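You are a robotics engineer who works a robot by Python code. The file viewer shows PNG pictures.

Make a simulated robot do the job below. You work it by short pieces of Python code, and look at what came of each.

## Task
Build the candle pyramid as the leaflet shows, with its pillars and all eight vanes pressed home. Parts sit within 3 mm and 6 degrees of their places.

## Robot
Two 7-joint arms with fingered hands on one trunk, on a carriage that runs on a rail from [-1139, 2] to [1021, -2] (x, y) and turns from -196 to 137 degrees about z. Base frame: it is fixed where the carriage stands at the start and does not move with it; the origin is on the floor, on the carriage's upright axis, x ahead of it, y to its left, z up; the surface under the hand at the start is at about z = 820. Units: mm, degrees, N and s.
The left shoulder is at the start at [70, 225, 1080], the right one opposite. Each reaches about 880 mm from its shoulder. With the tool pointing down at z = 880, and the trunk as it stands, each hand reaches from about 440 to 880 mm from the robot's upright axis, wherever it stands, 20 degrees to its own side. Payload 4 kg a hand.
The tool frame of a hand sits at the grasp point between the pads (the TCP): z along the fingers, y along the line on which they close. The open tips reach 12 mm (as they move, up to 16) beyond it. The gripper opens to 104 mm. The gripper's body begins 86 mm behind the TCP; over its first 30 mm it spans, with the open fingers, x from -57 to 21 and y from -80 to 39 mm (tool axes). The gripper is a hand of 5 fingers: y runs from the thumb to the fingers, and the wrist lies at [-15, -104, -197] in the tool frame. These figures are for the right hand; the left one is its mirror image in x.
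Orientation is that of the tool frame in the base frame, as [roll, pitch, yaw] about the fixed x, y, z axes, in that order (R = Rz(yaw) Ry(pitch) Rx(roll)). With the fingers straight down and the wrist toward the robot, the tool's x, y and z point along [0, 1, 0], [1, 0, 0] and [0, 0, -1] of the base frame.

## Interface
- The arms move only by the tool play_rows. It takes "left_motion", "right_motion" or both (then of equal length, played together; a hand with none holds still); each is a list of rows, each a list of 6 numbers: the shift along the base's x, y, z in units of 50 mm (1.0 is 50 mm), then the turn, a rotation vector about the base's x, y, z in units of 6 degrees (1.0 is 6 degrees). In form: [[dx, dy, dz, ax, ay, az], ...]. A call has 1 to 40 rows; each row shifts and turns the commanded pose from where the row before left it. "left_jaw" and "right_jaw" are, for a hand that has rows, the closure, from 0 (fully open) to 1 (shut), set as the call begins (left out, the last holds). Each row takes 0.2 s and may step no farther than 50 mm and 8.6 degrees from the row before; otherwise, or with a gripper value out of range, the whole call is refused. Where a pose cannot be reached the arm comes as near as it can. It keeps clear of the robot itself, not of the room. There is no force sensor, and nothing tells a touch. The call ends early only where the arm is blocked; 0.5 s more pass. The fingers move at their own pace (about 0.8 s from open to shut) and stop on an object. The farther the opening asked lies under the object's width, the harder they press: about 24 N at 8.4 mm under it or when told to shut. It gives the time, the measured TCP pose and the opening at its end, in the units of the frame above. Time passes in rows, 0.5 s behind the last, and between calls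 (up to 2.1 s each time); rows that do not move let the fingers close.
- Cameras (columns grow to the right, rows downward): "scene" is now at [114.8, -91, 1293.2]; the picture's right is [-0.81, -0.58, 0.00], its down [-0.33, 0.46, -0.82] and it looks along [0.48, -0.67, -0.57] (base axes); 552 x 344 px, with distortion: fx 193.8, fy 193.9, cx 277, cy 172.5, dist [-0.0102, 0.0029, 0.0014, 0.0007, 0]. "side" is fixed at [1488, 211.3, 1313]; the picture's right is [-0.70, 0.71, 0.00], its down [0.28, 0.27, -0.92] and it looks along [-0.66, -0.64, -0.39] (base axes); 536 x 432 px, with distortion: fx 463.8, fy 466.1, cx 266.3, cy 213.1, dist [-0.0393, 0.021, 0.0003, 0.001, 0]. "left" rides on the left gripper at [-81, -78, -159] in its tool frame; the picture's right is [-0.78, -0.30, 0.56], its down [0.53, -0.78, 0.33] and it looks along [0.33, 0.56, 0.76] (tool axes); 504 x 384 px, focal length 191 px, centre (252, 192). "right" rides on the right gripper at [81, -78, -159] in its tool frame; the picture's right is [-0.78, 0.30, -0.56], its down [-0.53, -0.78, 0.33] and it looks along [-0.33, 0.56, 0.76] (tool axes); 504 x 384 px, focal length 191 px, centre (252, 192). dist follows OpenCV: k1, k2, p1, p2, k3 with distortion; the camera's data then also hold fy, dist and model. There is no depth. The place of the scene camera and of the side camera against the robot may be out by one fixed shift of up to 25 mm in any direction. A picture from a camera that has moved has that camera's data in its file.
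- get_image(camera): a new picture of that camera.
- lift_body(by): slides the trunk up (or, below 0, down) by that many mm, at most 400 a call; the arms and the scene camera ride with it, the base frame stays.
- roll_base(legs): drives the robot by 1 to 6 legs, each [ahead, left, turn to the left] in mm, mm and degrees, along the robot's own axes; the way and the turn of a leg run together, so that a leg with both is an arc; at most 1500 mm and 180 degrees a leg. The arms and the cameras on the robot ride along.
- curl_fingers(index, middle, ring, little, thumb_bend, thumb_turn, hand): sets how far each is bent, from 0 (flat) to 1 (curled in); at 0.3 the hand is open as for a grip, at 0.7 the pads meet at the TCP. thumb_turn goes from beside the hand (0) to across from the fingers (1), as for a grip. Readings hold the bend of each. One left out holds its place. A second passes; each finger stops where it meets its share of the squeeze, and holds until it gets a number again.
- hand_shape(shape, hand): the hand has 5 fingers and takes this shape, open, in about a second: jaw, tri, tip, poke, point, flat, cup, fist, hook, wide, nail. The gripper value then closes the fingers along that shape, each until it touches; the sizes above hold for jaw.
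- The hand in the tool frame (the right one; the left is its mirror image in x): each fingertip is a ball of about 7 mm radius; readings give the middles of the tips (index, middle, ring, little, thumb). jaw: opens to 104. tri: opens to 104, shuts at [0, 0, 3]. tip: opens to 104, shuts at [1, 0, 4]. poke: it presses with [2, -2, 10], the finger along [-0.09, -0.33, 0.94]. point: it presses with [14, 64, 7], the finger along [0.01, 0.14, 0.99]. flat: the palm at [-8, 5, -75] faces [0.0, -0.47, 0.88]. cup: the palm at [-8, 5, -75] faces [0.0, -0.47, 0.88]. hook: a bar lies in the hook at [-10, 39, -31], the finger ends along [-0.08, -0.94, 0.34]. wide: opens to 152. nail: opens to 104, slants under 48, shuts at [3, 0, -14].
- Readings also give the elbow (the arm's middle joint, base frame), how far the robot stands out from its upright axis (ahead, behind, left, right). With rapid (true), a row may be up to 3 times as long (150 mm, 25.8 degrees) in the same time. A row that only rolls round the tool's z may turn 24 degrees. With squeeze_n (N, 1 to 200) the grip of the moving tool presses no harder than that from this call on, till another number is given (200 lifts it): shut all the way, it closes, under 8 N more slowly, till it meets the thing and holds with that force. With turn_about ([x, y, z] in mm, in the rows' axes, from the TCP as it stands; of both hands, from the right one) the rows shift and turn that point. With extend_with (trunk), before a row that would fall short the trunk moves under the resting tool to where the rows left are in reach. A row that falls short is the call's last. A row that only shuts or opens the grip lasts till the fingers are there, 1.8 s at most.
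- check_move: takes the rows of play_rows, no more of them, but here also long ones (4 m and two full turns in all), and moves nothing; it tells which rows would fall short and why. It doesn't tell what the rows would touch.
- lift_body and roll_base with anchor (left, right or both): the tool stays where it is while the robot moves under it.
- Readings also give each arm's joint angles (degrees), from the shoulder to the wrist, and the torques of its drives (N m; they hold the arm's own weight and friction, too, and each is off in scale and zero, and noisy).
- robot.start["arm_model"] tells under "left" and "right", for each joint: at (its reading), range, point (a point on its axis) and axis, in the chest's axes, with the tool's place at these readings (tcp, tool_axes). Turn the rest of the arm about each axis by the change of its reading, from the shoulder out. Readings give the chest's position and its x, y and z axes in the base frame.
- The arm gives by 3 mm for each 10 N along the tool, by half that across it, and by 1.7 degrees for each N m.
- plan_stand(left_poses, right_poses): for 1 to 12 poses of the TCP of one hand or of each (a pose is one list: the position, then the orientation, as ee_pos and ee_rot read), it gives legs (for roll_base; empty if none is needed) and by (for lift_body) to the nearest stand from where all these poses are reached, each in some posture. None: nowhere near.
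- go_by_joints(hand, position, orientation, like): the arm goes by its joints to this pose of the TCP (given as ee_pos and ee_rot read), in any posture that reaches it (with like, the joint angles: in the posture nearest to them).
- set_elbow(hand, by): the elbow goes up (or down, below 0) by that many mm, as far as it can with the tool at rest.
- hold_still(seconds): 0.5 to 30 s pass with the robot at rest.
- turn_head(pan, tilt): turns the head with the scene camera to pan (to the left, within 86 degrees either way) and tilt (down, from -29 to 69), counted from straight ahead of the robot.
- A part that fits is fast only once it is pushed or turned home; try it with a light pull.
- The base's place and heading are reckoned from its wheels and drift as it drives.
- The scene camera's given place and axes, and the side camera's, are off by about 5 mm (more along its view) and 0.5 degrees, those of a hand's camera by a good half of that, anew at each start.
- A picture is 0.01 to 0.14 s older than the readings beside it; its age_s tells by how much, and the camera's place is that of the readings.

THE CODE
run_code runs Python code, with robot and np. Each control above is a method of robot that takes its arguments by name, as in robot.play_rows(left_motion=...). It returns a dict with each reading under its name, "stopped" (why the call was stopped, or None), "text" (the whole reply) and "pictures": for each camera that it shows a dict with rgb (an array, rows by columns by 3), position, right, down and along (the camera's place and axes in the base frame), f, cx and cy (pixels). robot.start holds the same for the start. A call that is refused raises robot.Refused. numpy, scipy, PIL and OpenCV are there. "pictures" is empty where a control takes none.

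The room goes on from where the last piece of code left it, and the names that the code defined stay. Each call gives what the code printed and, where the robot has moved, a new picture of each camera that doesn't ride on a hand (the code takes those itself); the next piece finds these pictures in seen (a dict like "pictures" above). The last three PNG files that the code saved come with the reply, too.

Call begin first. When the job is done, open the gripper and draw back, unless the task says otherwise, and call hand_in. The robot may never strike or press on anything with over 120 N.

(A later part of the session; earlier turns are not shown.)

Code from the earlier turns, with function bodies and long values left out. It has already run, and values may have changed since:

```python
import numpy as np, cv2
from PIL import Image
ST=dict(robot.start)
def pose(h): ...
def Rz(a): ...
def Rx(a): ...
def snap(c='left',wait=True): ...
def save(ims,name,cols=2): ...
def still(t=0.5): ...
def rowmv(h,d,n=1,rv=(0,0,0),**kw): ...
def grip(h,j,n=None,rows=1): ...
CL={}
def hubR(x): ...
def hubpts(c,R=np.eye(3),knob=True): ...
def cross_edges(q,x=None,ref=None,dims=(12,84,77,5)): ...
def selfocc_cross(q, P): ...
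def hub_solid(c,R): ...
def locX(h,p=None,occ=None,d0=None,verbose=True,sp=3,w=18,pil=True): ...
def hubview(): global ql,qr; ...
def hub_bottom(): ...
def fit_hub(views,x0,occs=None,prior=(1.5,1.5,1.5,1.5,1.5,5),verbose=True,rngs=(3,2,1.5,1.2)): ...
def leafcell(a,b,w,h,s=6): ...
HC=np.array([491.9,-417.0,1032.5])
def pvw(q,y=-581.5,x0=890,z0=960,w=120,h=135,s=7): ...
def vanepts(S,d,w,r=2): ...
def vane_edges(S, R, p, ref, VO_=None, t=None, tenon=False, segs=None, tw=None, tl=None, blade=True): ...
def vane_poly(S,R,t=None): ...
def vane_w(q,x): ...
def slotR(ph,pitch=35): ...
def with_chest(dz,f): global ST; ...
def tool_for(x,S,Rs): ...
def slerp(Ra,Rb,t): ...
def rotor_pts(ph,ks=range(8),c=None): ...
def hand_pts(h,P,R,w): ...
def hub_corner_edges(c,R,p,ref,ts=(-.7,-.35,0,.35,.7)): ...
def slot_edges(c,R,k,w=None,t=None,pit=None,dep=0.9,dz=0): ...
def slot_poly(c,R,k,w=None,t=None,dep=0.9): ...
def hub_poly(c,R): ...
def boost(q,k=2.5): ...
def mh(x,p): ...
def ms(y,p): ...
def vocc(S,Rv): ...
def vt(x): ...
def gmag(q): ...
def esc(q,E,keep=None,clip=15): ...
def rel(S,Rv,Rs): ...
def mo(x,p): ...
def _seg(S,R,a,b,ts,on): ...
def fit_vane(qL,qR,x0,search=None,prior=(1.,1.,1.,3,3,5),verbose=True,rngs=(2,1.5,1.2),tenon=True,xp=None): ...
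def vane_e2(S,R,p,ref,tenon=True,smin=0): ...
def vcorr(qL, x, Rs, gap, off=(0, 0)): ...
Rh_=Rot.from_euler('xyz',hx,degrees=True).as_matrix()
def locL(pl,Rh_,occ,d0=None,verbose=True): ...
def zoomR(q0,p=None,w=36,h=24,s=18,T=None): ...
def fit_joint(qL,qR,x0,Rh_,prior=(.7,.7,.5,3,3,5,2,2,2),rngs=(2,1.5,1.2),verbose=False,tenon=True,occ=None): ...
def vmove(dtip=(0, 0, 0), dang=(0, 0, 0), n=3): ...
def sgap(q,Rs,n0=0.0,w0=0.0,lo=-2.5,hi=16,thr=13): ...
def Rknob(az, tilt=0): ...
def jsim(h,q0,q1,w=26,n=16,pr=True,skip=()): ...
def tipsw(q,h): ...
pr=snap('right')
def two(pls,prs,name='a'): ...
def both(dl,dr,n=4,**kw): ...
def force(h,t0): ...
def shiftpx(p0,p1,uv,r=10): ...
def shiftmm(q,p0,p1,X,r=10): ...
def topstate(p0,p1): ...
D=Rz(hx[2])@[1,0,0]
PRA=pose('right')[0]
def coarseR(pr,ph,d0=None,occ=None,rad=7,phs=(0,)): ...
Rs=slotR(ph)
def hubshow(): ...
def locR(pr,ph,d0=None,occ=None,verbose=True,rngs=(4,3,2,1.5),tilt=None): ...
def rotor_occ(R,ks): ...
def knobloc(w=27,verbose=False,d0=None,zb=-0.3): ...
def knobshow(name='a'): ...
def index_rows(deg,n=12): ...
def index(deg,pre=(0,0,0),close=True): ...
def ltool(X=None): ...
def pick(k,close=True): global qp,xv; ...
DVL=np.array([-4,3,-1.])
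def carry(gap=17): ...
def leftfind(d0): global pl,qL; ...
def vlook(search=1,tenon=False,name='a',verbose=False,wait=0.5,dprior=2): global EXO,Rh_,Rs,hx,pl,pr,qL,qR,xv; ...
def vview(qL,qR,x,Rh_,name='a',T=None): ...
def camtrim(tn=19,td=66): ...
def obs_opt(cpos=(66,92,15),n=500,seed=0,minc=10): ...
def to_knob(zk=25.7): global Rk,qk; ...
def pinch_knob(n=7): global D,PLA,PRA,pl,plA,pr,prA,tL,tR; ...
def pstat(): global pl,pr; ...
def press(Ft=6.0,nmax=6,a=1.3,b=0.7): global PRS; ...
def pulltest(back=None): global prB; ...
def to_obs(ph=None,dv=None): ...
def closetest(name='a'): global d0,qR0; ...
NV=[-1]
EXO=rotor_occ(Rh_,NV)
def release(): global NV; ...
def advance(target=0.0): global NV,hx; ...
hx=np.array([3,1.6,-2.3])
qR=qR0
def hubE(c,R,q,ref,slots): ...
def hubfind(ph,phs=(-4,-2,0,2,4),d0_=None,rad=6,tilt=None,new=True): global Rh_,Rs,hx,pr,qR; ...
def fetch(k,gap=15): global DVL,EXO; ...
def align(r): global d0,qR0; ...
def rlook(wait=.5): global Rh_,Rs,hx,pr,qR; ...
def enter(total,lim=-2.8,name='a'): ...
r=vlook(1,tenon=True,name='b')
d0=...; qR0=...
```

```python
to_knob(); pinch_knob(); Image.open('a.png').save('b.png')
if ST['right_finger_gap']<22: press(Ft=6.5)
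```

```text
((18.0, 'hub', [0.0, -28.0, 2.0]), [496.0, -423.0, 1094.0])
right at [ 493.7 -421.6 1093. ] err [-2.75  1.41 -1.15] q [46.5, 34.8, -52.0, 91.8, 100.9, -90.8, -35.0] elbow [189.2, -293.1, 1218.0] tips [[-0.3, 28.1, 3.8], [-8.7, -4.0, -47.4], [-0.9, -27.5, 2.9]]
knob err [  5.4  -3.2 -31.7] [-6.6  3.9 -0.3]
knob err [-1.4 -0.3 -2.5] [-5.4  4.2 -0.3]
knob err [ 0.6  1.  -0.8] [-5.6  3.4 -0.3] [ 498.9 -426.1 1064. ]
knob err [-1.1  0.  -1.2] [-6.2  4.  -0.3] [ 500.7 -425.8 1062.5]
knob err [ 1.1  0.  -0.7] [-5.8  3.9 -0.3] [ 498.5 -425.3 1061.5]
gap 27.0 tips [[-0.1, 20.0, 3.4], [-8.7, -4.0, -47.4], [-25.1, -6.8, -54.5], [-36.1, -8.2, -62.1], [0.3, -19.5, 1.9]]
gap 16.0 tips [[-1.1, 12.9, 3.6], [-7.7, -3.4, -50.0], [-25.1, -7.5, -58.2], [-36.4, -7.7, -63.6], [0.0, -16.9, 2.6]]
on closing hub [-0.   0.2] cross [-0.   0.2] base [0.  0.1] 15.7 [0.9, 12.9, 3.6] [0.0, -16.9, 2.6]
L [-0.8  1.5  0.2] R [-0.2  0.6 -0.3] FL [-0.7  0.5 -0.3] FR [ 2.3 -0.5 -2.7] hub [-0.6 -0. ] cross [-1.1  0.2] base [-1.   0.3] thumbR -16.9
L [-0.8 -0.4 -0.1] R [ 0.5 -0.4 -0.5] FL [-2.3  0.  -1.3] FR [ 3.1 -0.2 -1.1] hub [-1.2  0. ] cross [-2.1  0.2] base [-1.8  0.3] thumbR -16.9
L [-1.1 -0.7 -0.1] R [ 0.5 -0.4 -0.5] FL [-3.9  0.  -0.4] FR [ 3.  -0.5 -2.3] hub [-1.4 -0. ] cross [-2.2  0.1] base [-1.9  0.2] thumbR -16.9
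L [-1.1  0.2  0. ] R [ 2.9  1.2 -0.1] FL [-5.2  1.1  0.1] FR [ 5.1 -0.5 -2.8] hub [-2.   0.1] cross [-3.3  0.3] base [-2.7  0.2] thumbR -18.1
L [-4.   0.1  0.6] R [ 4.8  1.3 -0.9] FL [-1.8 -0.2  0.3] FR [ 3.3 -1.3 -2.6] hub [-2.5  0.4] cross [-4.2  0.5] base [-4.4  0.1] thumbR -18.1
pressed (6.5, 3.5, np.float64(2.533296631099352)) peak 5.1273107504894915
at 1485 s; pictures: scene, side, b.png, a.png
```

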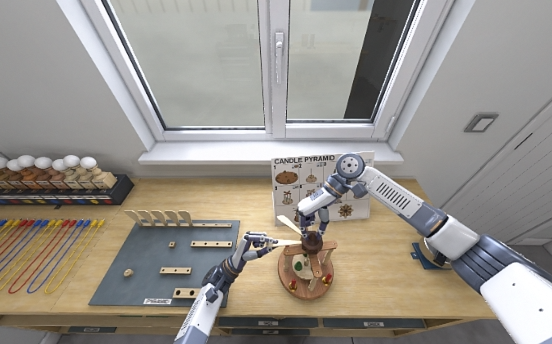

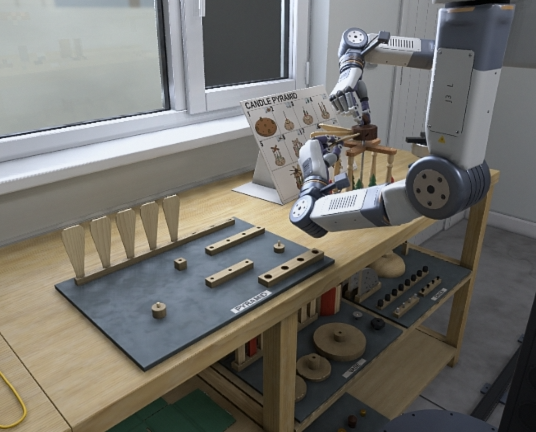

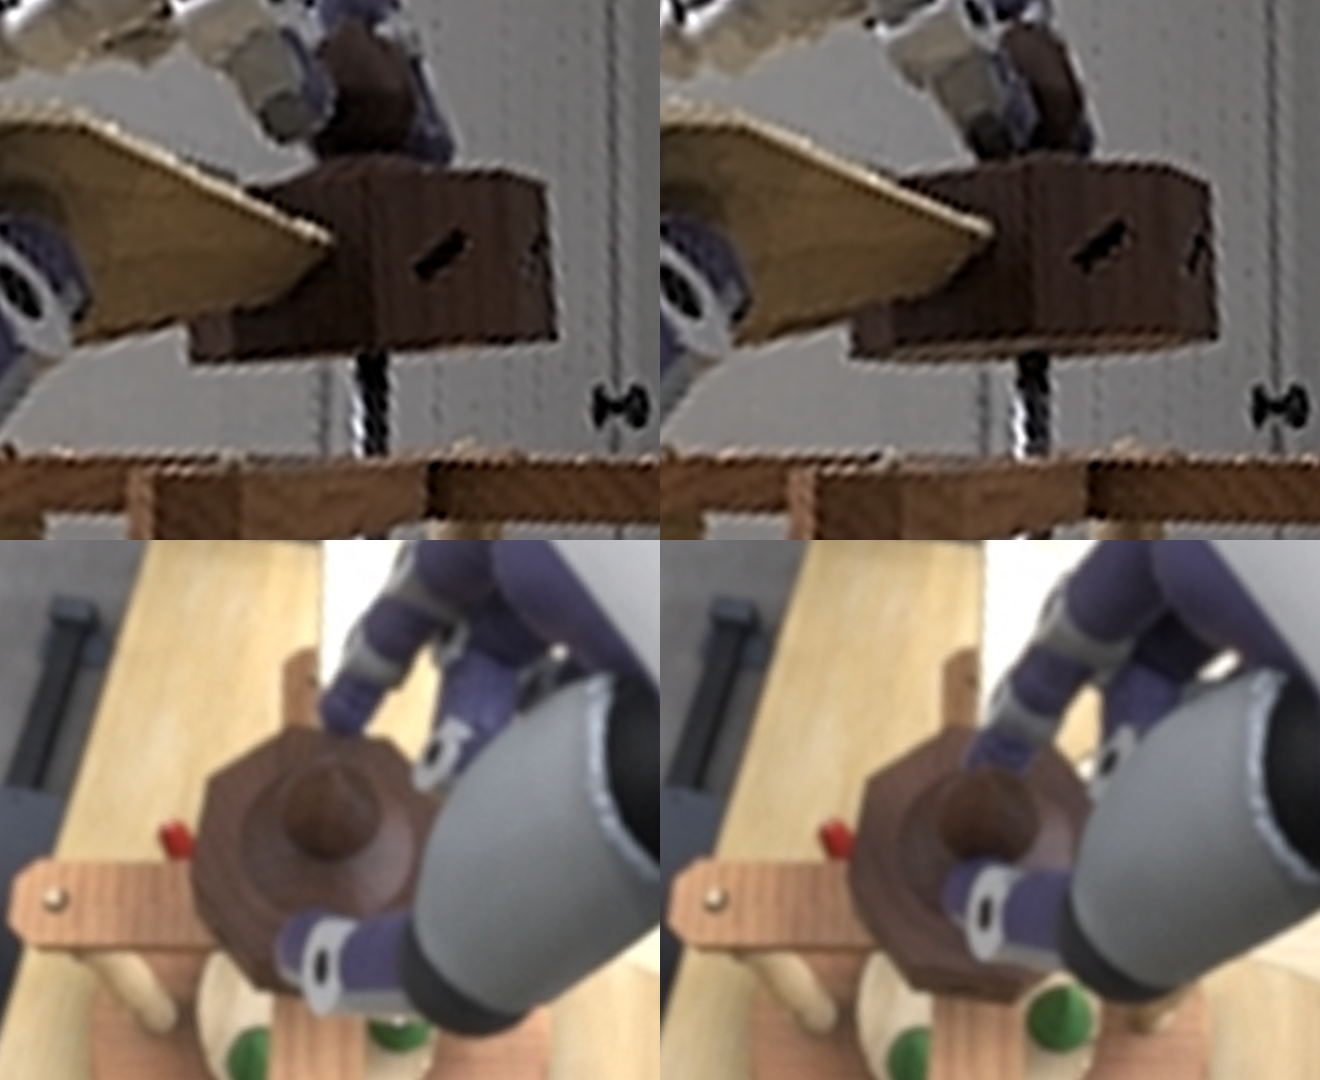

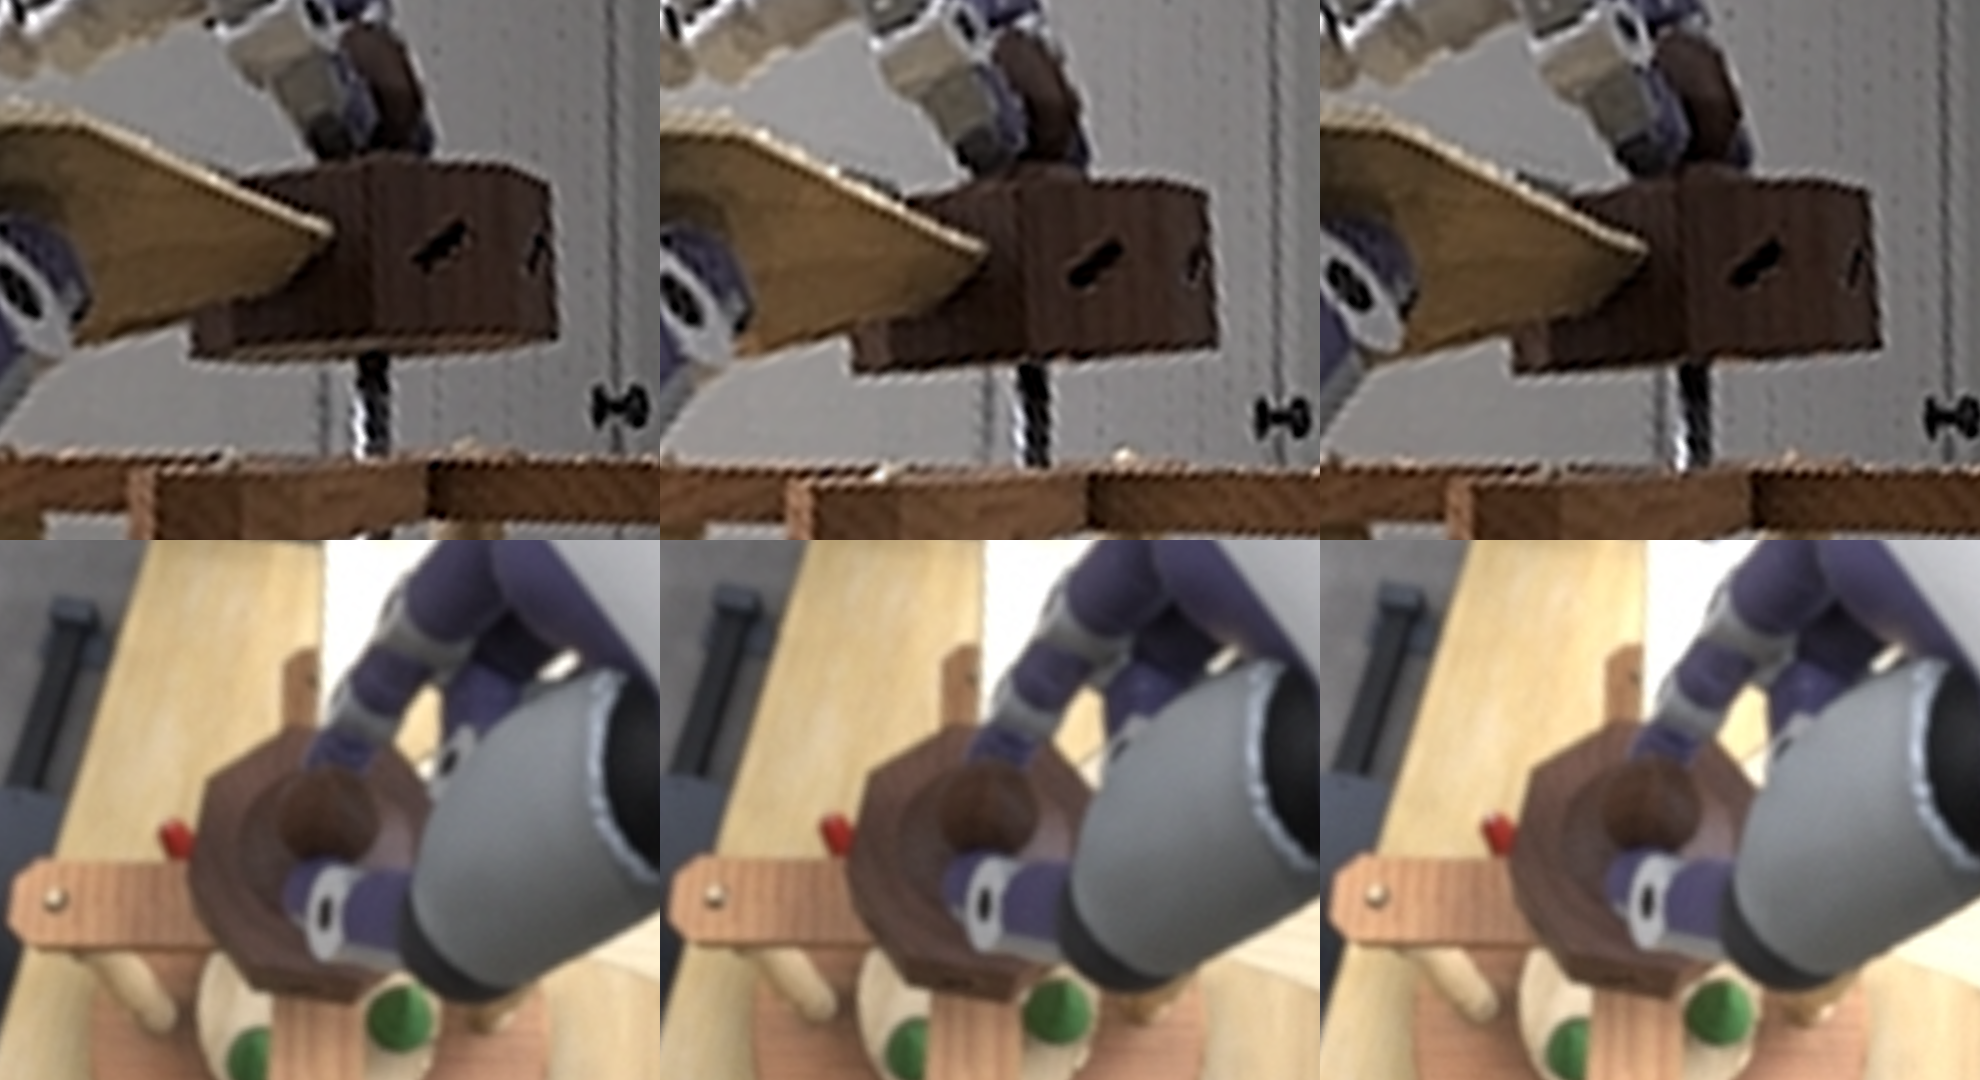

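```python
def unload_test():
    global NV,EXO
    rr=(pose('right')[0]-PRA)@D
    both(D*0.5,-D*np.clip(rr-0.5,0.5,3.5)+[0,0,1.2]); grip('right',0.6,200); still(0.5)
    to_obs(); NV.append(0); hubfind(hx[2],phs=[-3,-1.5,0,1.5,3],d0_=qR['dv'],rad=6); NV.pop(); EXO=rotor_occ(Rh_,NV); closetest()
unload_test()
```

```text
gap 42.8 tips [[-0.4, 27.8, 3.1], [-8.7, -4.2, -47.1], [-25.1, -6.8, -55.4], [-37.0, -6.8, -63.2], [-0.1, -28.2, 2.5]]
((22.1, 'rotor', [0.0, 27.0, 4.0]), [500.0, -425.0, 1066.0])
right at [ 481.6 -517.  1134.3] err [-0.71 -1.72 -0.7 ] q [43.6, 27.8, -77.4, 122.3, -23.2, -101.3, 25.2] elbow [231.4, -290.3, 1186.4] tips [[-0.4, 27.8, 3.1], [-8.7, -4.2, -47.1], [-0.1, -28.2, 2.5]]
hub [3.3 2.6 0. ] dv [-6.9  4.7  1.4] [(np.float64(22.4), np.float64(0.0)), (np.float64(22.4), np.float64(0.0)), (np.float64(22.4), np.float64(0.0))]
hub moved [-0.01  0.01  0.  ] [ 3.3  2.6 -0. ] L [ 608.3 -420.3 1026.1] gap [(0.5, 29)]
hub [3.4 2.5 0.2] dv [-8.8  4.6  1.4] [(np.float64(22.2), np.float64(0.2)), (np.float64(22.2), np.float64(0.2)), (np.float64(22.2), np.float64(0.2))]
hub moved [1.9  0.12 0.01] [3.4 2.5 0.2] L [ 609.3 -420.1 1026.3] gap [(0.5, 32), (2.8, 13)]
hub moved [ 2.59 -0.28  0.01] [3.5 2.7 0.1] L [ 609.9 -420.8 1026.4] gap [(0.5, 32)]
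hub moved [ 2.75 -0.32  0.02] [3.2 2.2 0.6] L [ 611.2 -419.5 1026.6] gap [(0.5, 32)]
hub moved [ 2.81 -0.42 -0.06] [ 3.5  2.7 -0. ] L [ 611.1 -421.  1025.6] gap [(0.5, 35), (2.8, 14)]
hub [3.6 2.4 0.3] dv [-6.8  5.2  1.4] [(np.float64(21.8), np.float64(0.3)), (np.float64(21.8), np.float64(0.3)), (np.float64(21.8), np.float64(0.3))]
hub moved [-0.18 -0.44  0.03] [3.6 2.4 0.3] L [ 607.2 -421.  1026.4] gap [(0.5, 34)]
at 1502 s; pictures: scene, side, a.png
```

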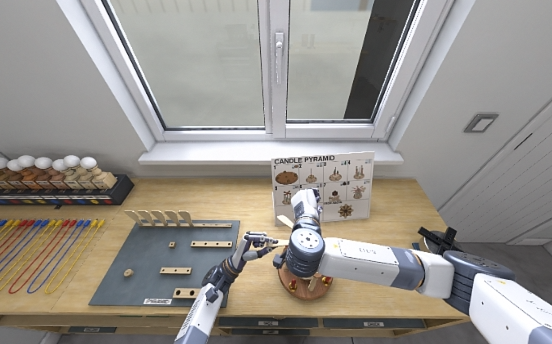

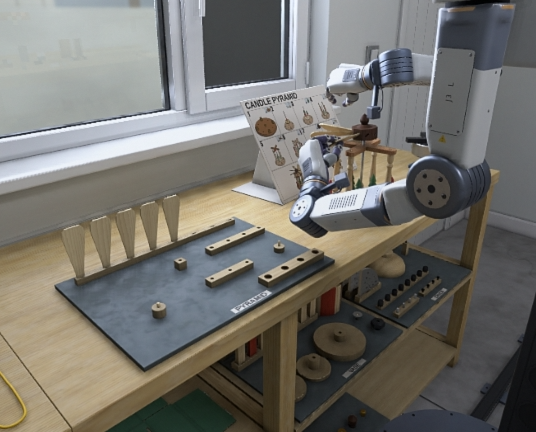

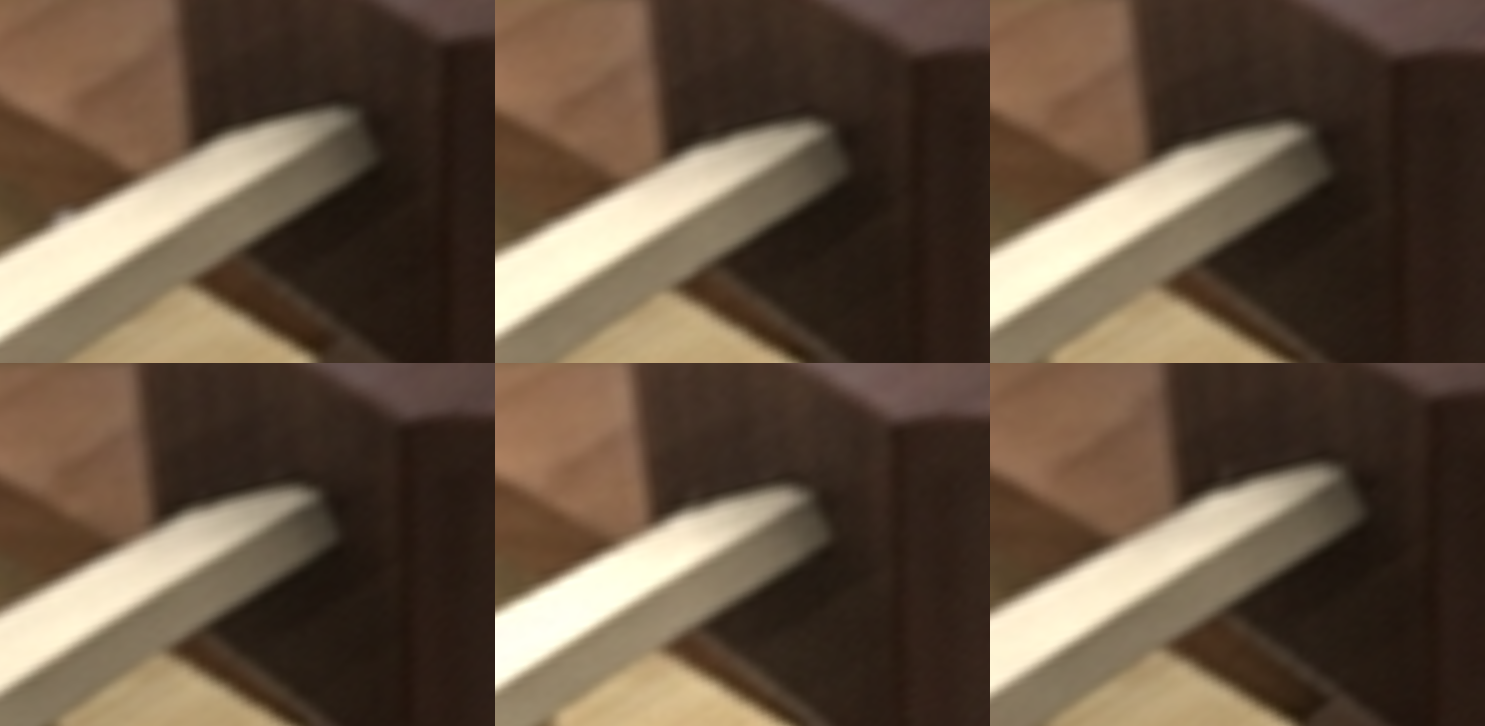

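```python
release(); advance(0.0)
```

```text
gap 24.1 tips [[-0.3, 18.5, 4.5], [8.6, -3.0, -47.6], [25.2, -6.6, -56.5], [36.6, -7.8, -63.2], [0.0, -19.2, 2.5]]
hub [ 3.5  2.6 -0.2] dv [-7.6  5.4  1.4] [(np.float64(21.9), np.float64(-0.2)), (np.float64(21.9), np.float64(-0.2)), (np.float64(21.9), np.float64(-0.2))]
((16.8, 'hub', [0.0, -28.0, 2.0]), [498.0, -423.0, 1094.0])
right at [ 498.9 -422.1 1093.9] err [ 0.75  1.09 -0.26] q [46.0, 34.8, -51.5, 92.1, 100.8, -89.6, -33.0] elbow [188.4, -289.9, 1219.8] tips [[-0.1, 28.5, 3.6], [-8.7, -4.2, -47.1], [0.0, -28.0, 2.6]]
knob err [  2.7  -1.8 -33.5] [-7.1  4.4 -0.3]
knob err [-0.  -0.1 -3.3] [-7.9  2.3 -0.3]
knob err [-0.5 -0.   1.2] [-7.7  2.4 -0.3] [ 501.8 -424.6 1060.8]
knob err [ 0.3  0.1 -1.8] [-7.7  3.2 -0.3] [ 501.  -424.3 1061.8]
knob err [-0.3  1.   0.2] [-8.   3.8 -0.3] [ 501.2 -426.3 1060. ]
gap 24.3 tips [[0.0, 15.5, 3.6], [-8.6, -4.5, -52.5], [-25.1, -7.0, -59.1], [-36.1, -7.8, -66.1], [-0.1, -17.2, 2.2]]
gap 20.0 tips [[-0.1, 14.9, 4.0], [-7.4, -3.5, -53.7], [-25.1, -6.1, -60.4], [-36.0, -7.5, -67.0], [-0.5, -16.9, 2.3]]
indexed [-1.3  1.7  0.3] [-0.1, 14.9, 4.0] [0.0, -15.0, 3.7]
gap 40.4 tips [[0.0, 26.2, 4.3], [-9.2, -4.7, -48.2], [-25.3, -6.2, -55.4], [-36.3, -9.7, -62.3], [0.3, -28.6, 2.6]]
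((17.4, 'rotor', [0.0, 27.0, 4.0]), [499.0, -423.0, 1066.0])
right at [ 482.  -516.5 1135.6] err [ 0.52 -1.39  0.6 ] q [47.1, 27.4, -81.2, 121.2, -21.5, -104.1, 28.9] elbow [232.8, -302.3, 1198.5] tips [[0.0, 26.2, 4.3], [-8.7, -3.6, -47.8], [0.3, -28.6, 2.6]]
hub [4.7 0.6 0.2] dv [-8.7  3.6  1.2] [(np.float64(22.1), np.float64(0.2)), (np.float64(22.0), np.float64(-0.2)), (np.float64(22.0), np.float64(-0.2))]
at 1532 s; pictures: scene, side, a.png
```

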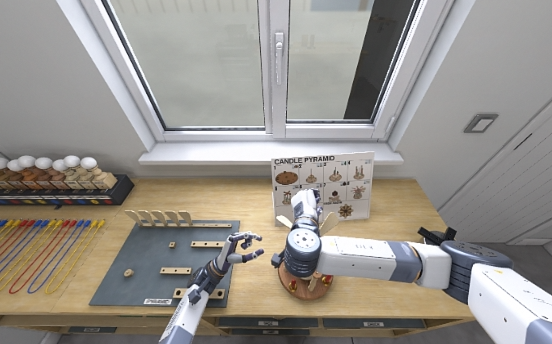

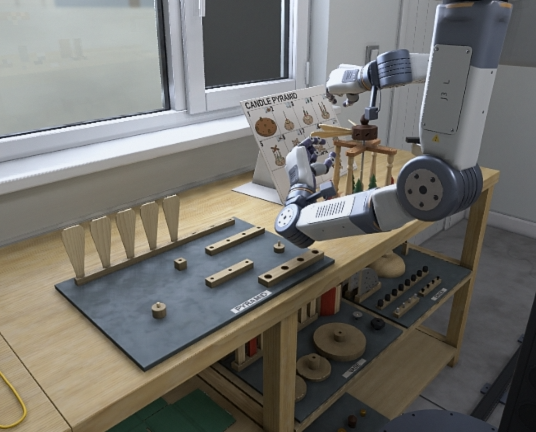

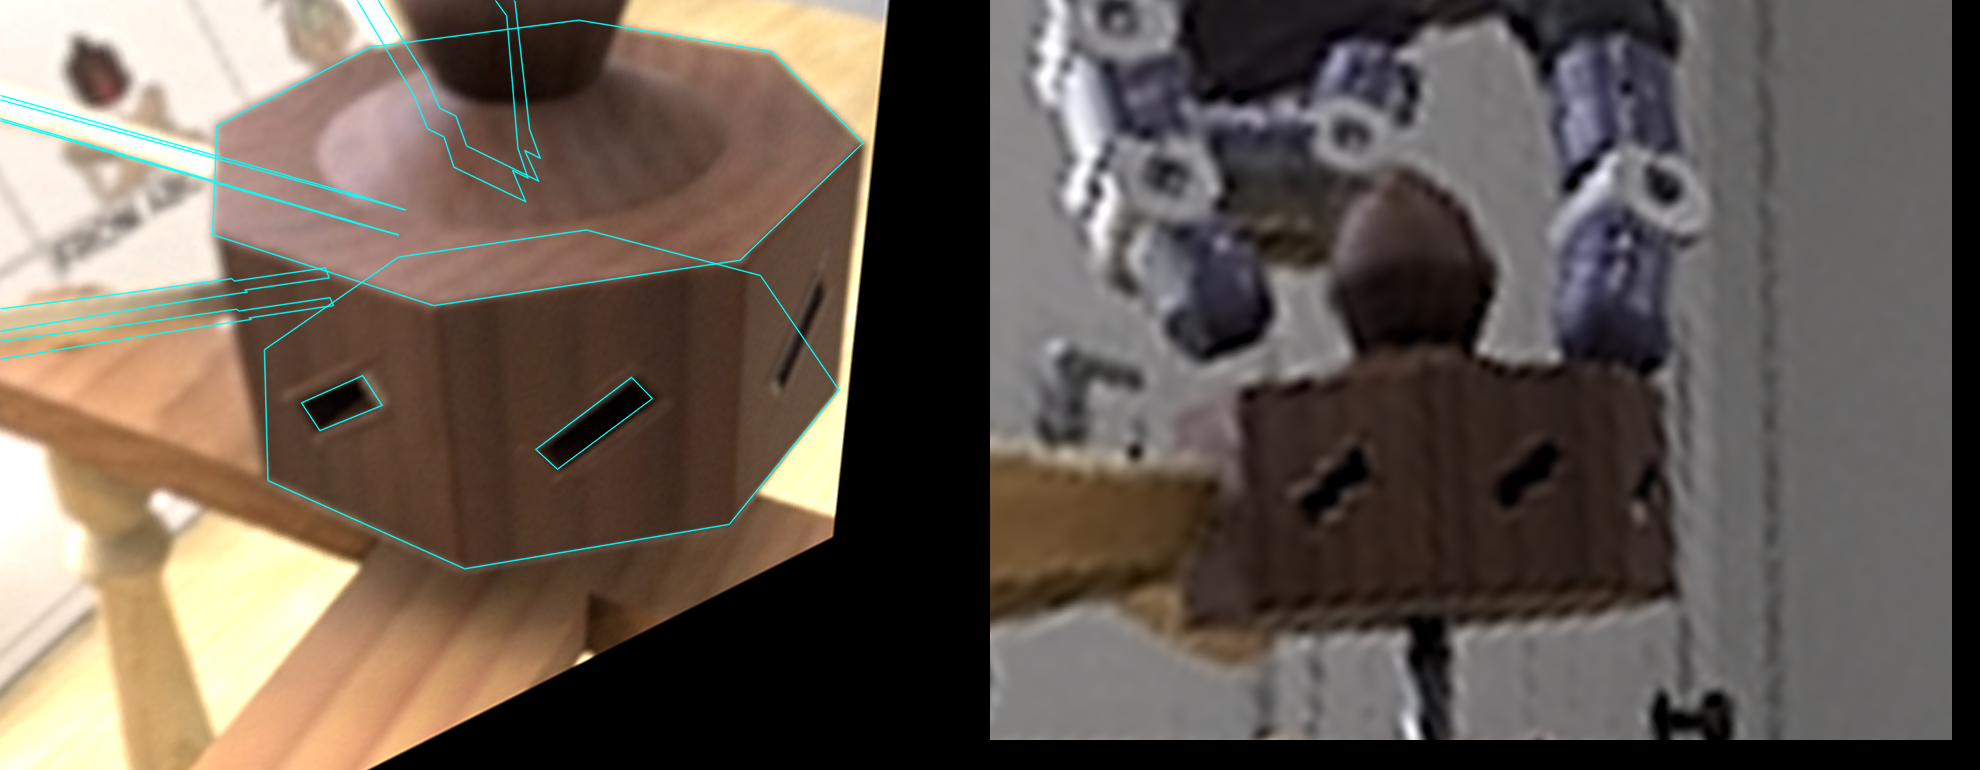

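```python
def release():
    global NV
    grip('left',0.78,200); rowmv('left',Rz(hx[2])@[48,0,1],5); still(0.6); NV=NV+[0]
    hubfind(hx[2],phs=[-4,-2,0,2,4],d0_=qR['dv'],rad=5)
r=fetch(4); Image.open('a.png').save('b.png')
if abs(r[0][1])<4 and abs(r[0][2])<5 and r[0][0]>8: r=align(r)
```

```text
((22.1, 'crack', [15.0, -104.0, -197.0]), [658.0, -418.0, 1025.0]) (28.0, 'hub', 6, array([ 669., -418., 1036.]))
left at [ 968.9 -582.7  964.8] err [ 0.59  0.62 -1.23] q [11.5, 36.2, -12.2, 90.3, 25.9, -53.7, 18.6] elbow [1020.1, -140.8, 1141.7] tips [[0.1, 17.9, 3.8], [9.2, -3.5, -46.8], [0.0, -19.2, 2.5]]
hover [ -0.3  -0.6 -36.3] [ 0.1  1.4 -0.1]
down [ 0.2 -0.1 -0.4]
gap 9.8 tips [[-1.5, 8.6, 3.3], [8.7, -3.5, -47.8], [25.2, -6.6, -56.5], [36.5, -8.0, -62.3], [0.4, -10.5, 1.9]]
gap 2.8 tips [[-1.2, 6.4, 2.6], [9.0, -2.3, -50.5], [24.2, -6.9, -60.2], [36.0, -7.8, -65.9], [0.6, -6.3, 1.9]]
((16.1, 'vane5', [16.0, 0.0, 24.0]), [967.0, -582.0, 970.0]) (28.6, 'hub', 6, array([ 640., -418., 1032.]))
left at [ 639.6 -420.6 1030.4] err [-0.33 -2.73 -1.15] q [24.4, 35.2, -80.3, 72.8, 35.1, 70.2, 59.0] elbow [1001.5, -191.4, 1149.4] tips [[-1.2, 6.4, 2.6], [8.2, -2.1, -58.9], [0.6, -6.3, 1.9]]
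left dv [-9.5  1.4 -1.7]
tip [15.25 -3.29  1.6 ] ang [-1.  -0.   1.1] hub [ 4.7  0.7 -0.2] dvR [-8.7  3.6  1.2] dvL [-8.8  2.1 -1.3] xv [1.5 1.5 4.5 5.5 1.5 6.4]
tip [6.92 0.64 0.37] ang [0.3 0.1 0.1] hub [ 4.7  0.8 -0.1] dvR [-8.5  3.6  1.2] dvL [-9.3  3.2 -1.8] xv [1.3 1.4 4.8 5.6 1.5 5. ]
tip [1.96 1.14 0.35] ang [-0.2 -0.5 -0.8] hub [4.8 0.4 1. ] dvR [-8.8  3.5  1.1] dvL [-9.6  3.9 -1.3] xv [1.3 1.5 4.7 5.5 1.6 5. ]
at 1556 s; pictures: scene, side, b.png, a.png
```

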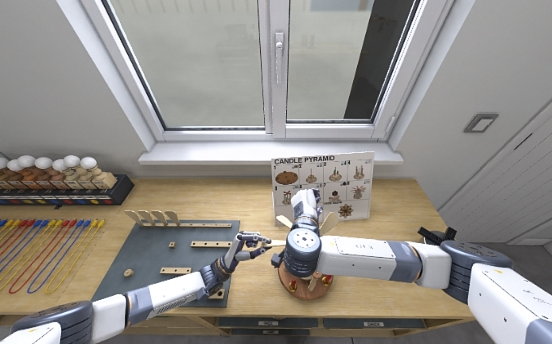

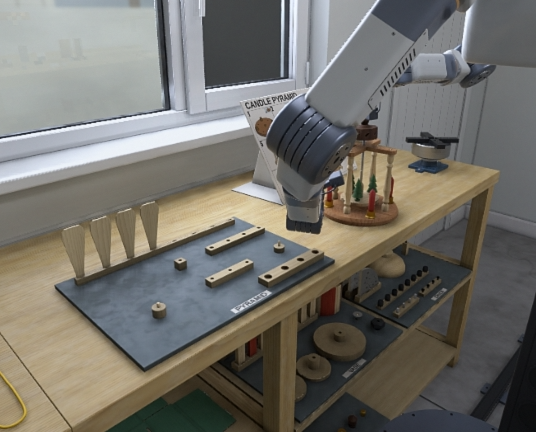

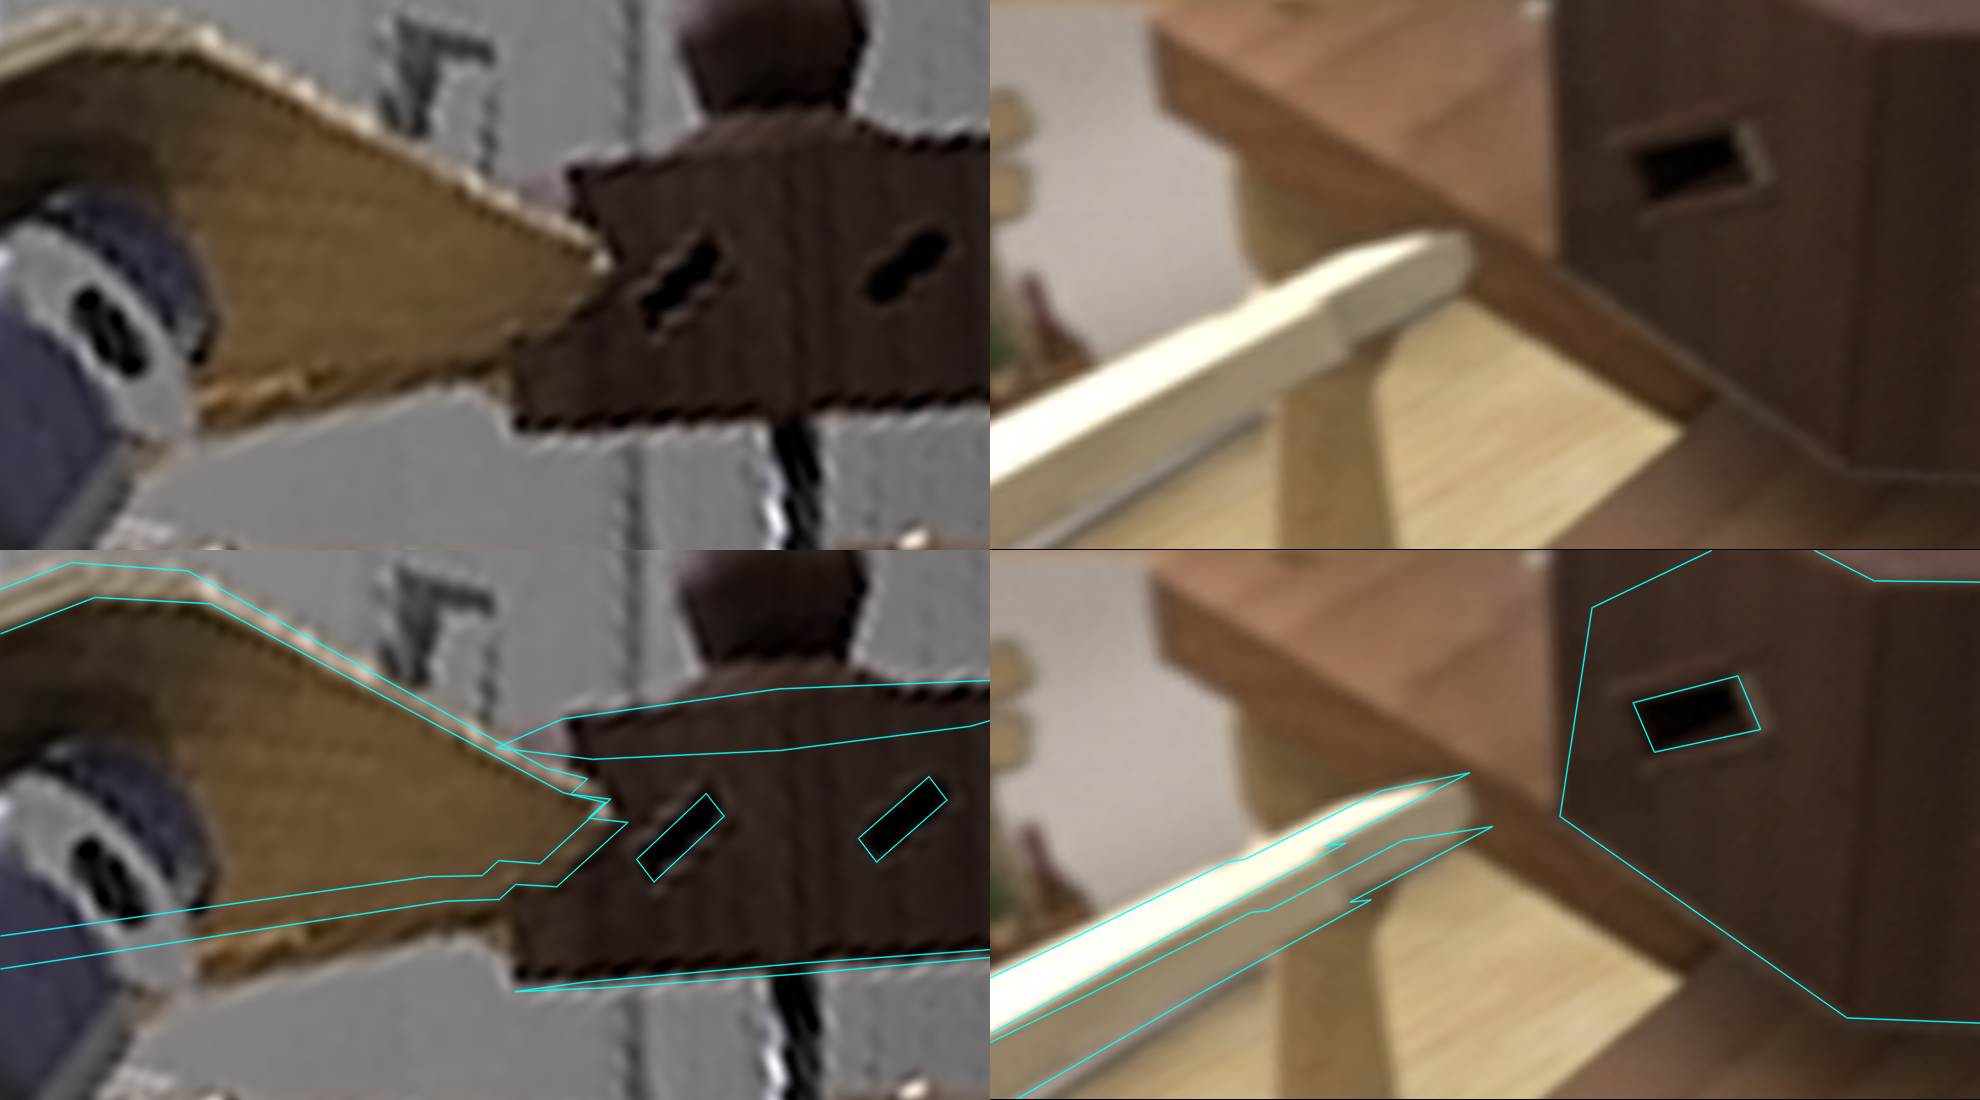

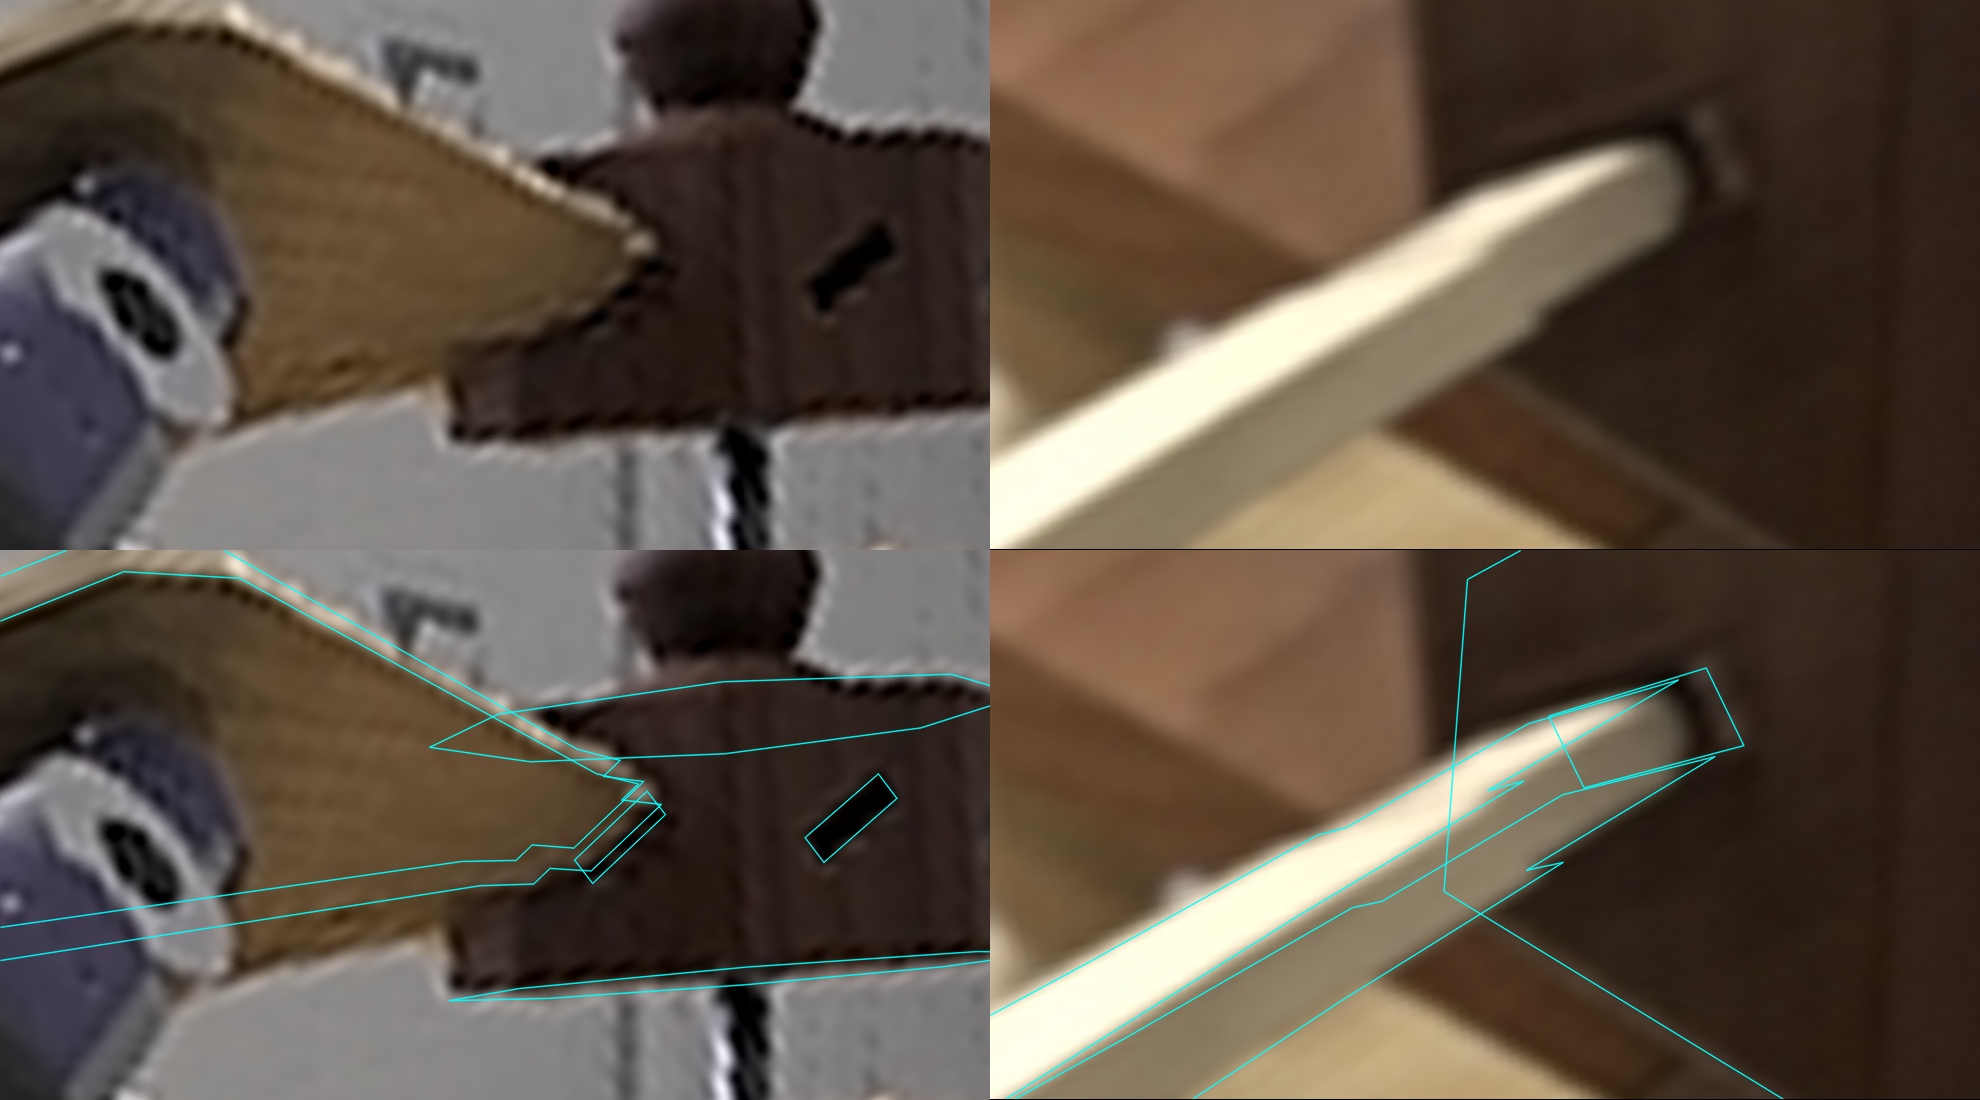

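```python
rowmv('left',-Rs[:,1]*0.3,1); m=enter(r[0][0]+9)
```

```text
hub moved [-0.03 -0.02 -0.01] [4.8 0.5 0.8] L [ 625.3 -417.7 1030. ] gap [(1.1, 14), (3.2, 29)]
hub moved [-0.14 -0.05  0.02] [5.  0.2 1.1] L [ 623.4 -418.2 1030.5] gap [(1.4, 24), (4.1, 13), (8.9, 22)]
hub moved [-0.97 -0.2  -0.01] [ 5.1 -0.1  1.8] L [ 622.3 -418.6 1029.7] gap [(1.4, 18), (8.2, 26)]
hub moved [-0.94 -0.14 -0.03] [ 5.3 -0.1  2.4] L [ 619.7 -416.6 1032.3] gap [(1.5, 24), (5.0, 54)]
hub moved [-0.94 -0.13 -0.  ] [ 5.3 -0.1  2.1] L [ 618.  -417.1 1031.5] gap [(1.3, 21), (3.1, 41)]
hub moved [-0.89 -0.17  0.02] [ 5.3 -0.1  2.2] L [ 617.2 -417.3 1030.4] gap [(1.7, 43)]
hub moved [-0.99 -0.22 -0.06] [ 5.3 -0.1  2.3] L [ 616.  -416.3 1031.7] gap [(0.9, 46)]
hub moved [-2.08 -0.62  0.03] [ 5.4 -0.5  2.4] L [ 613.6 -416.8 1030.9] gap [(0.4, 35)]
at 1568 s; pictures: scene, side, a.png
```

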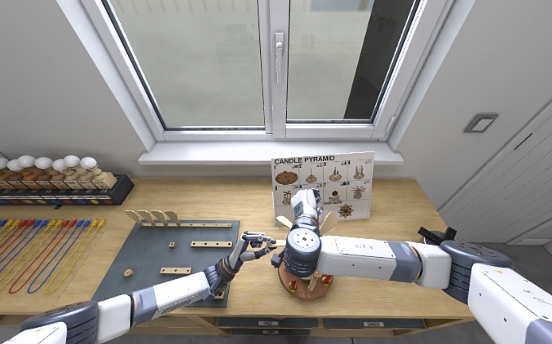

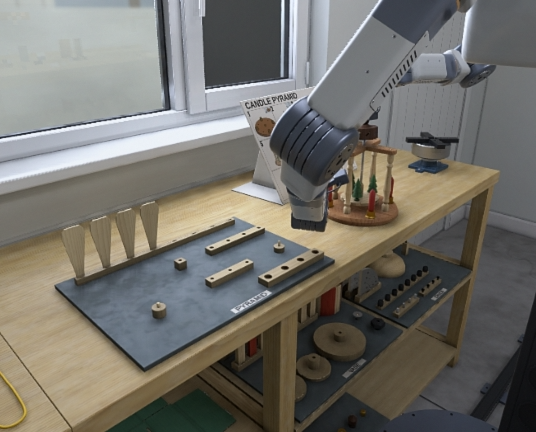

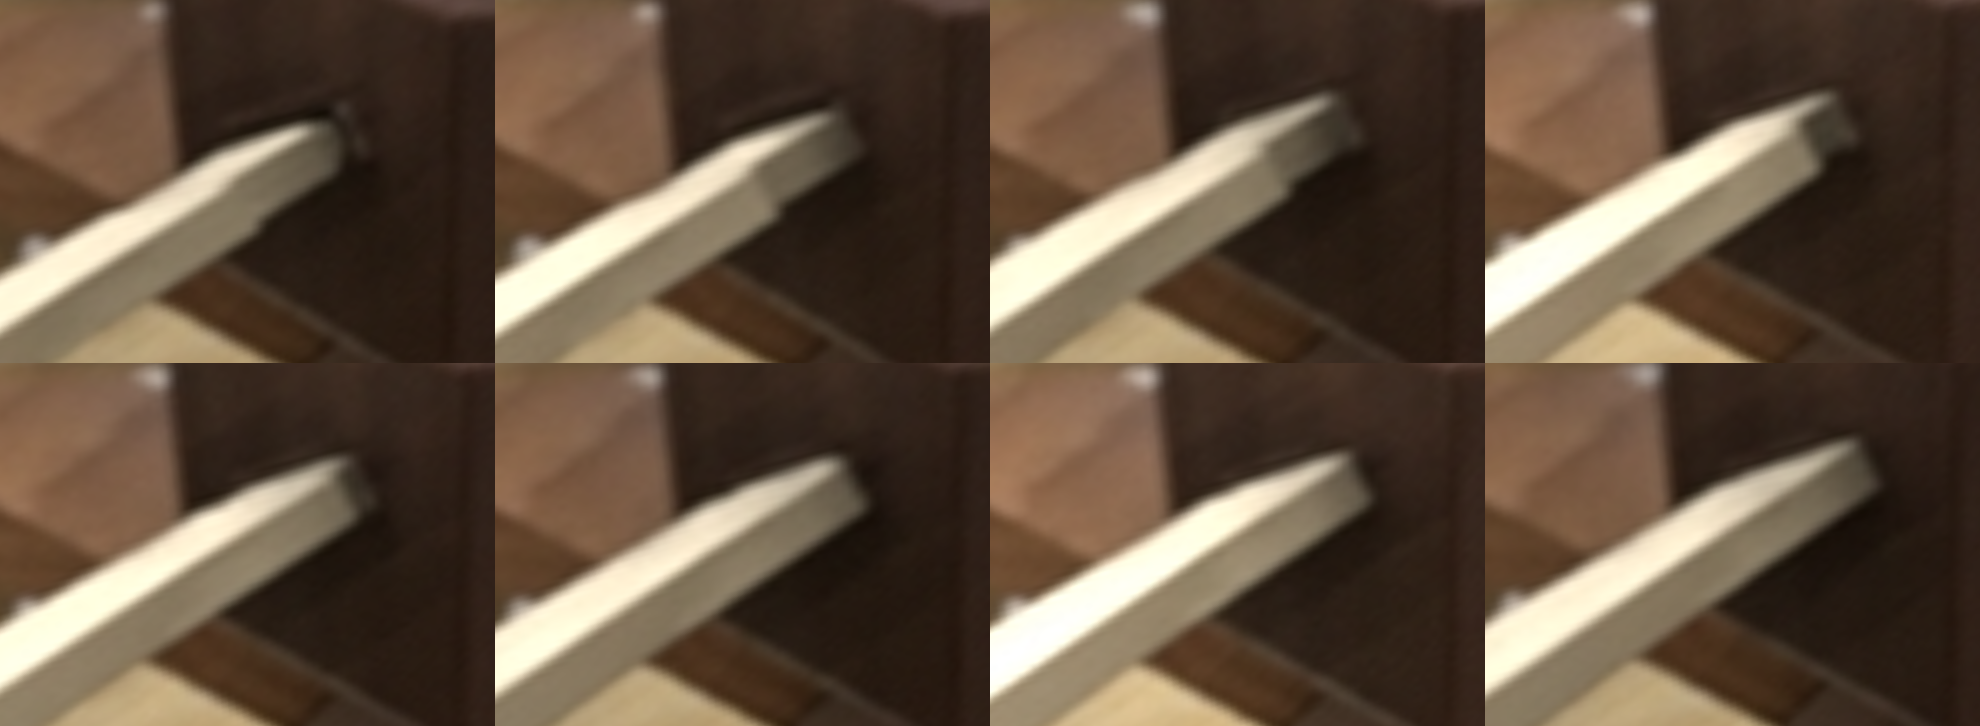

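```python
to_knob(); pinch_knob()
if ST['right_finger_gap']<22: press(Ft=6.5)
```

```text
((17.3, 'hub', [0.0, -28.0, 2.0]), [496.0, -423.0, 1094.0])
right at [ 494.2 -423.3 1092.8] err [-1.9  -0.43 -1.32] q [49.6, 35.7, -56.9, 90.4, 104.3, -88.7, -36.6] elbow [186.4, -296.7, 1229.6] tips [[-0.1, 28.4, 4.1], [-9.5, -4.5, -47.2], [0.2, -29.5, 2.9]]
knob err [  2.8  -2.2 -32.2] [-6.1  3.  -0.3]
knob err [ 0.2  0.4 -2.5] [-5.9  3.2 -0.3]
knob err [-0.8  0.3 -0.3] [-4.9  2.5 -0.3] [ 499.1 -425.1 1061.7]
gap 26.7 tips [[0.7, 18.8, 3.2], [-9.5, -4.5, -47.2], [-25.4, -7.2, -54.9], [-37.0, -7.8, -62.2], [-0.1, -21.5, 2.5]]
gap 16.8 tips [[1.0, 14.1, 4.0], [-8.8, -3.1, -53.2], [-25.2, -6.8, -60.7], [-35.9, -7.6, -66.3], [-0.6, -15.6, 2.4]]
on closing hub [ 0.5 -0.4] cross [ 0.3 -0.9] base [ 0.2 -1.3] 14.3 [1.0, 14.1, 4.0] [-0.6, -15.6, 2.4]
L [-0.4  0.   0.1] R [ 2.1 -0.5  0.5] FL [-0.8  0.   0. ] FR [1.1 1.3 0.5] hub [-0.4  0.4] cross [-0.6  1.1] base [-0.6  1.5] thumbR -15.6
L [-0.6  0.3 -0.9] R [ 2.3 -0.6  0.2] FL [-0.5  0.4  0.7] FR [2.8 1.4 0.1] hub [-0.6  0.5] cross [-0.9  1.2] base [-0.8  1.3] thumbR -17.4
L [-1.   0.2 -1. ] R [ 1.4 -0.9  0.4] FL [-2.   0.6  0.7] FR [ 3.6  0.2 -2.2] hub [-0.8  0.7] cross [-1.1  1.5] base [-1.  2.] thumbR -17.4
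L [-3.6  0.3  0.7] R [ 3.8 -0.6 -1.4] FL [-0.7  0.5 -0. ] FR [ 0.2  0.8 -1.5] hub [-1.2  1.1] cross [-2.3  1.7] base [-3.1  2.1] thumbR -17.2
L [-3.8 -0.2  0.6] R [ 4.1 -0.7 -1.5] FL [-1.5  0.4  0.9] FR [ 3.7  0.8 -3. ] hub [-1.3  1.1] cross [-2.5  1.8] base [-3.1  2. ] thumbR -17.2
L [-5.8  1.1  0.6] R [ 4.2 -0.7 -1.3] FL [-1.9  1.2  1.9] FR [ 4.4 -0.2 -4.2] hub [-1.4  1. ] cross [-2.8  1.8] base [-3.3  2.2] thumbR -17.0
pressed (7.800000000000001, 4.199999999999999, np.float64(3.1249943286314106)) peak 3.1249943286314106
at 1590 s; pictures: scene, side, a.png
```

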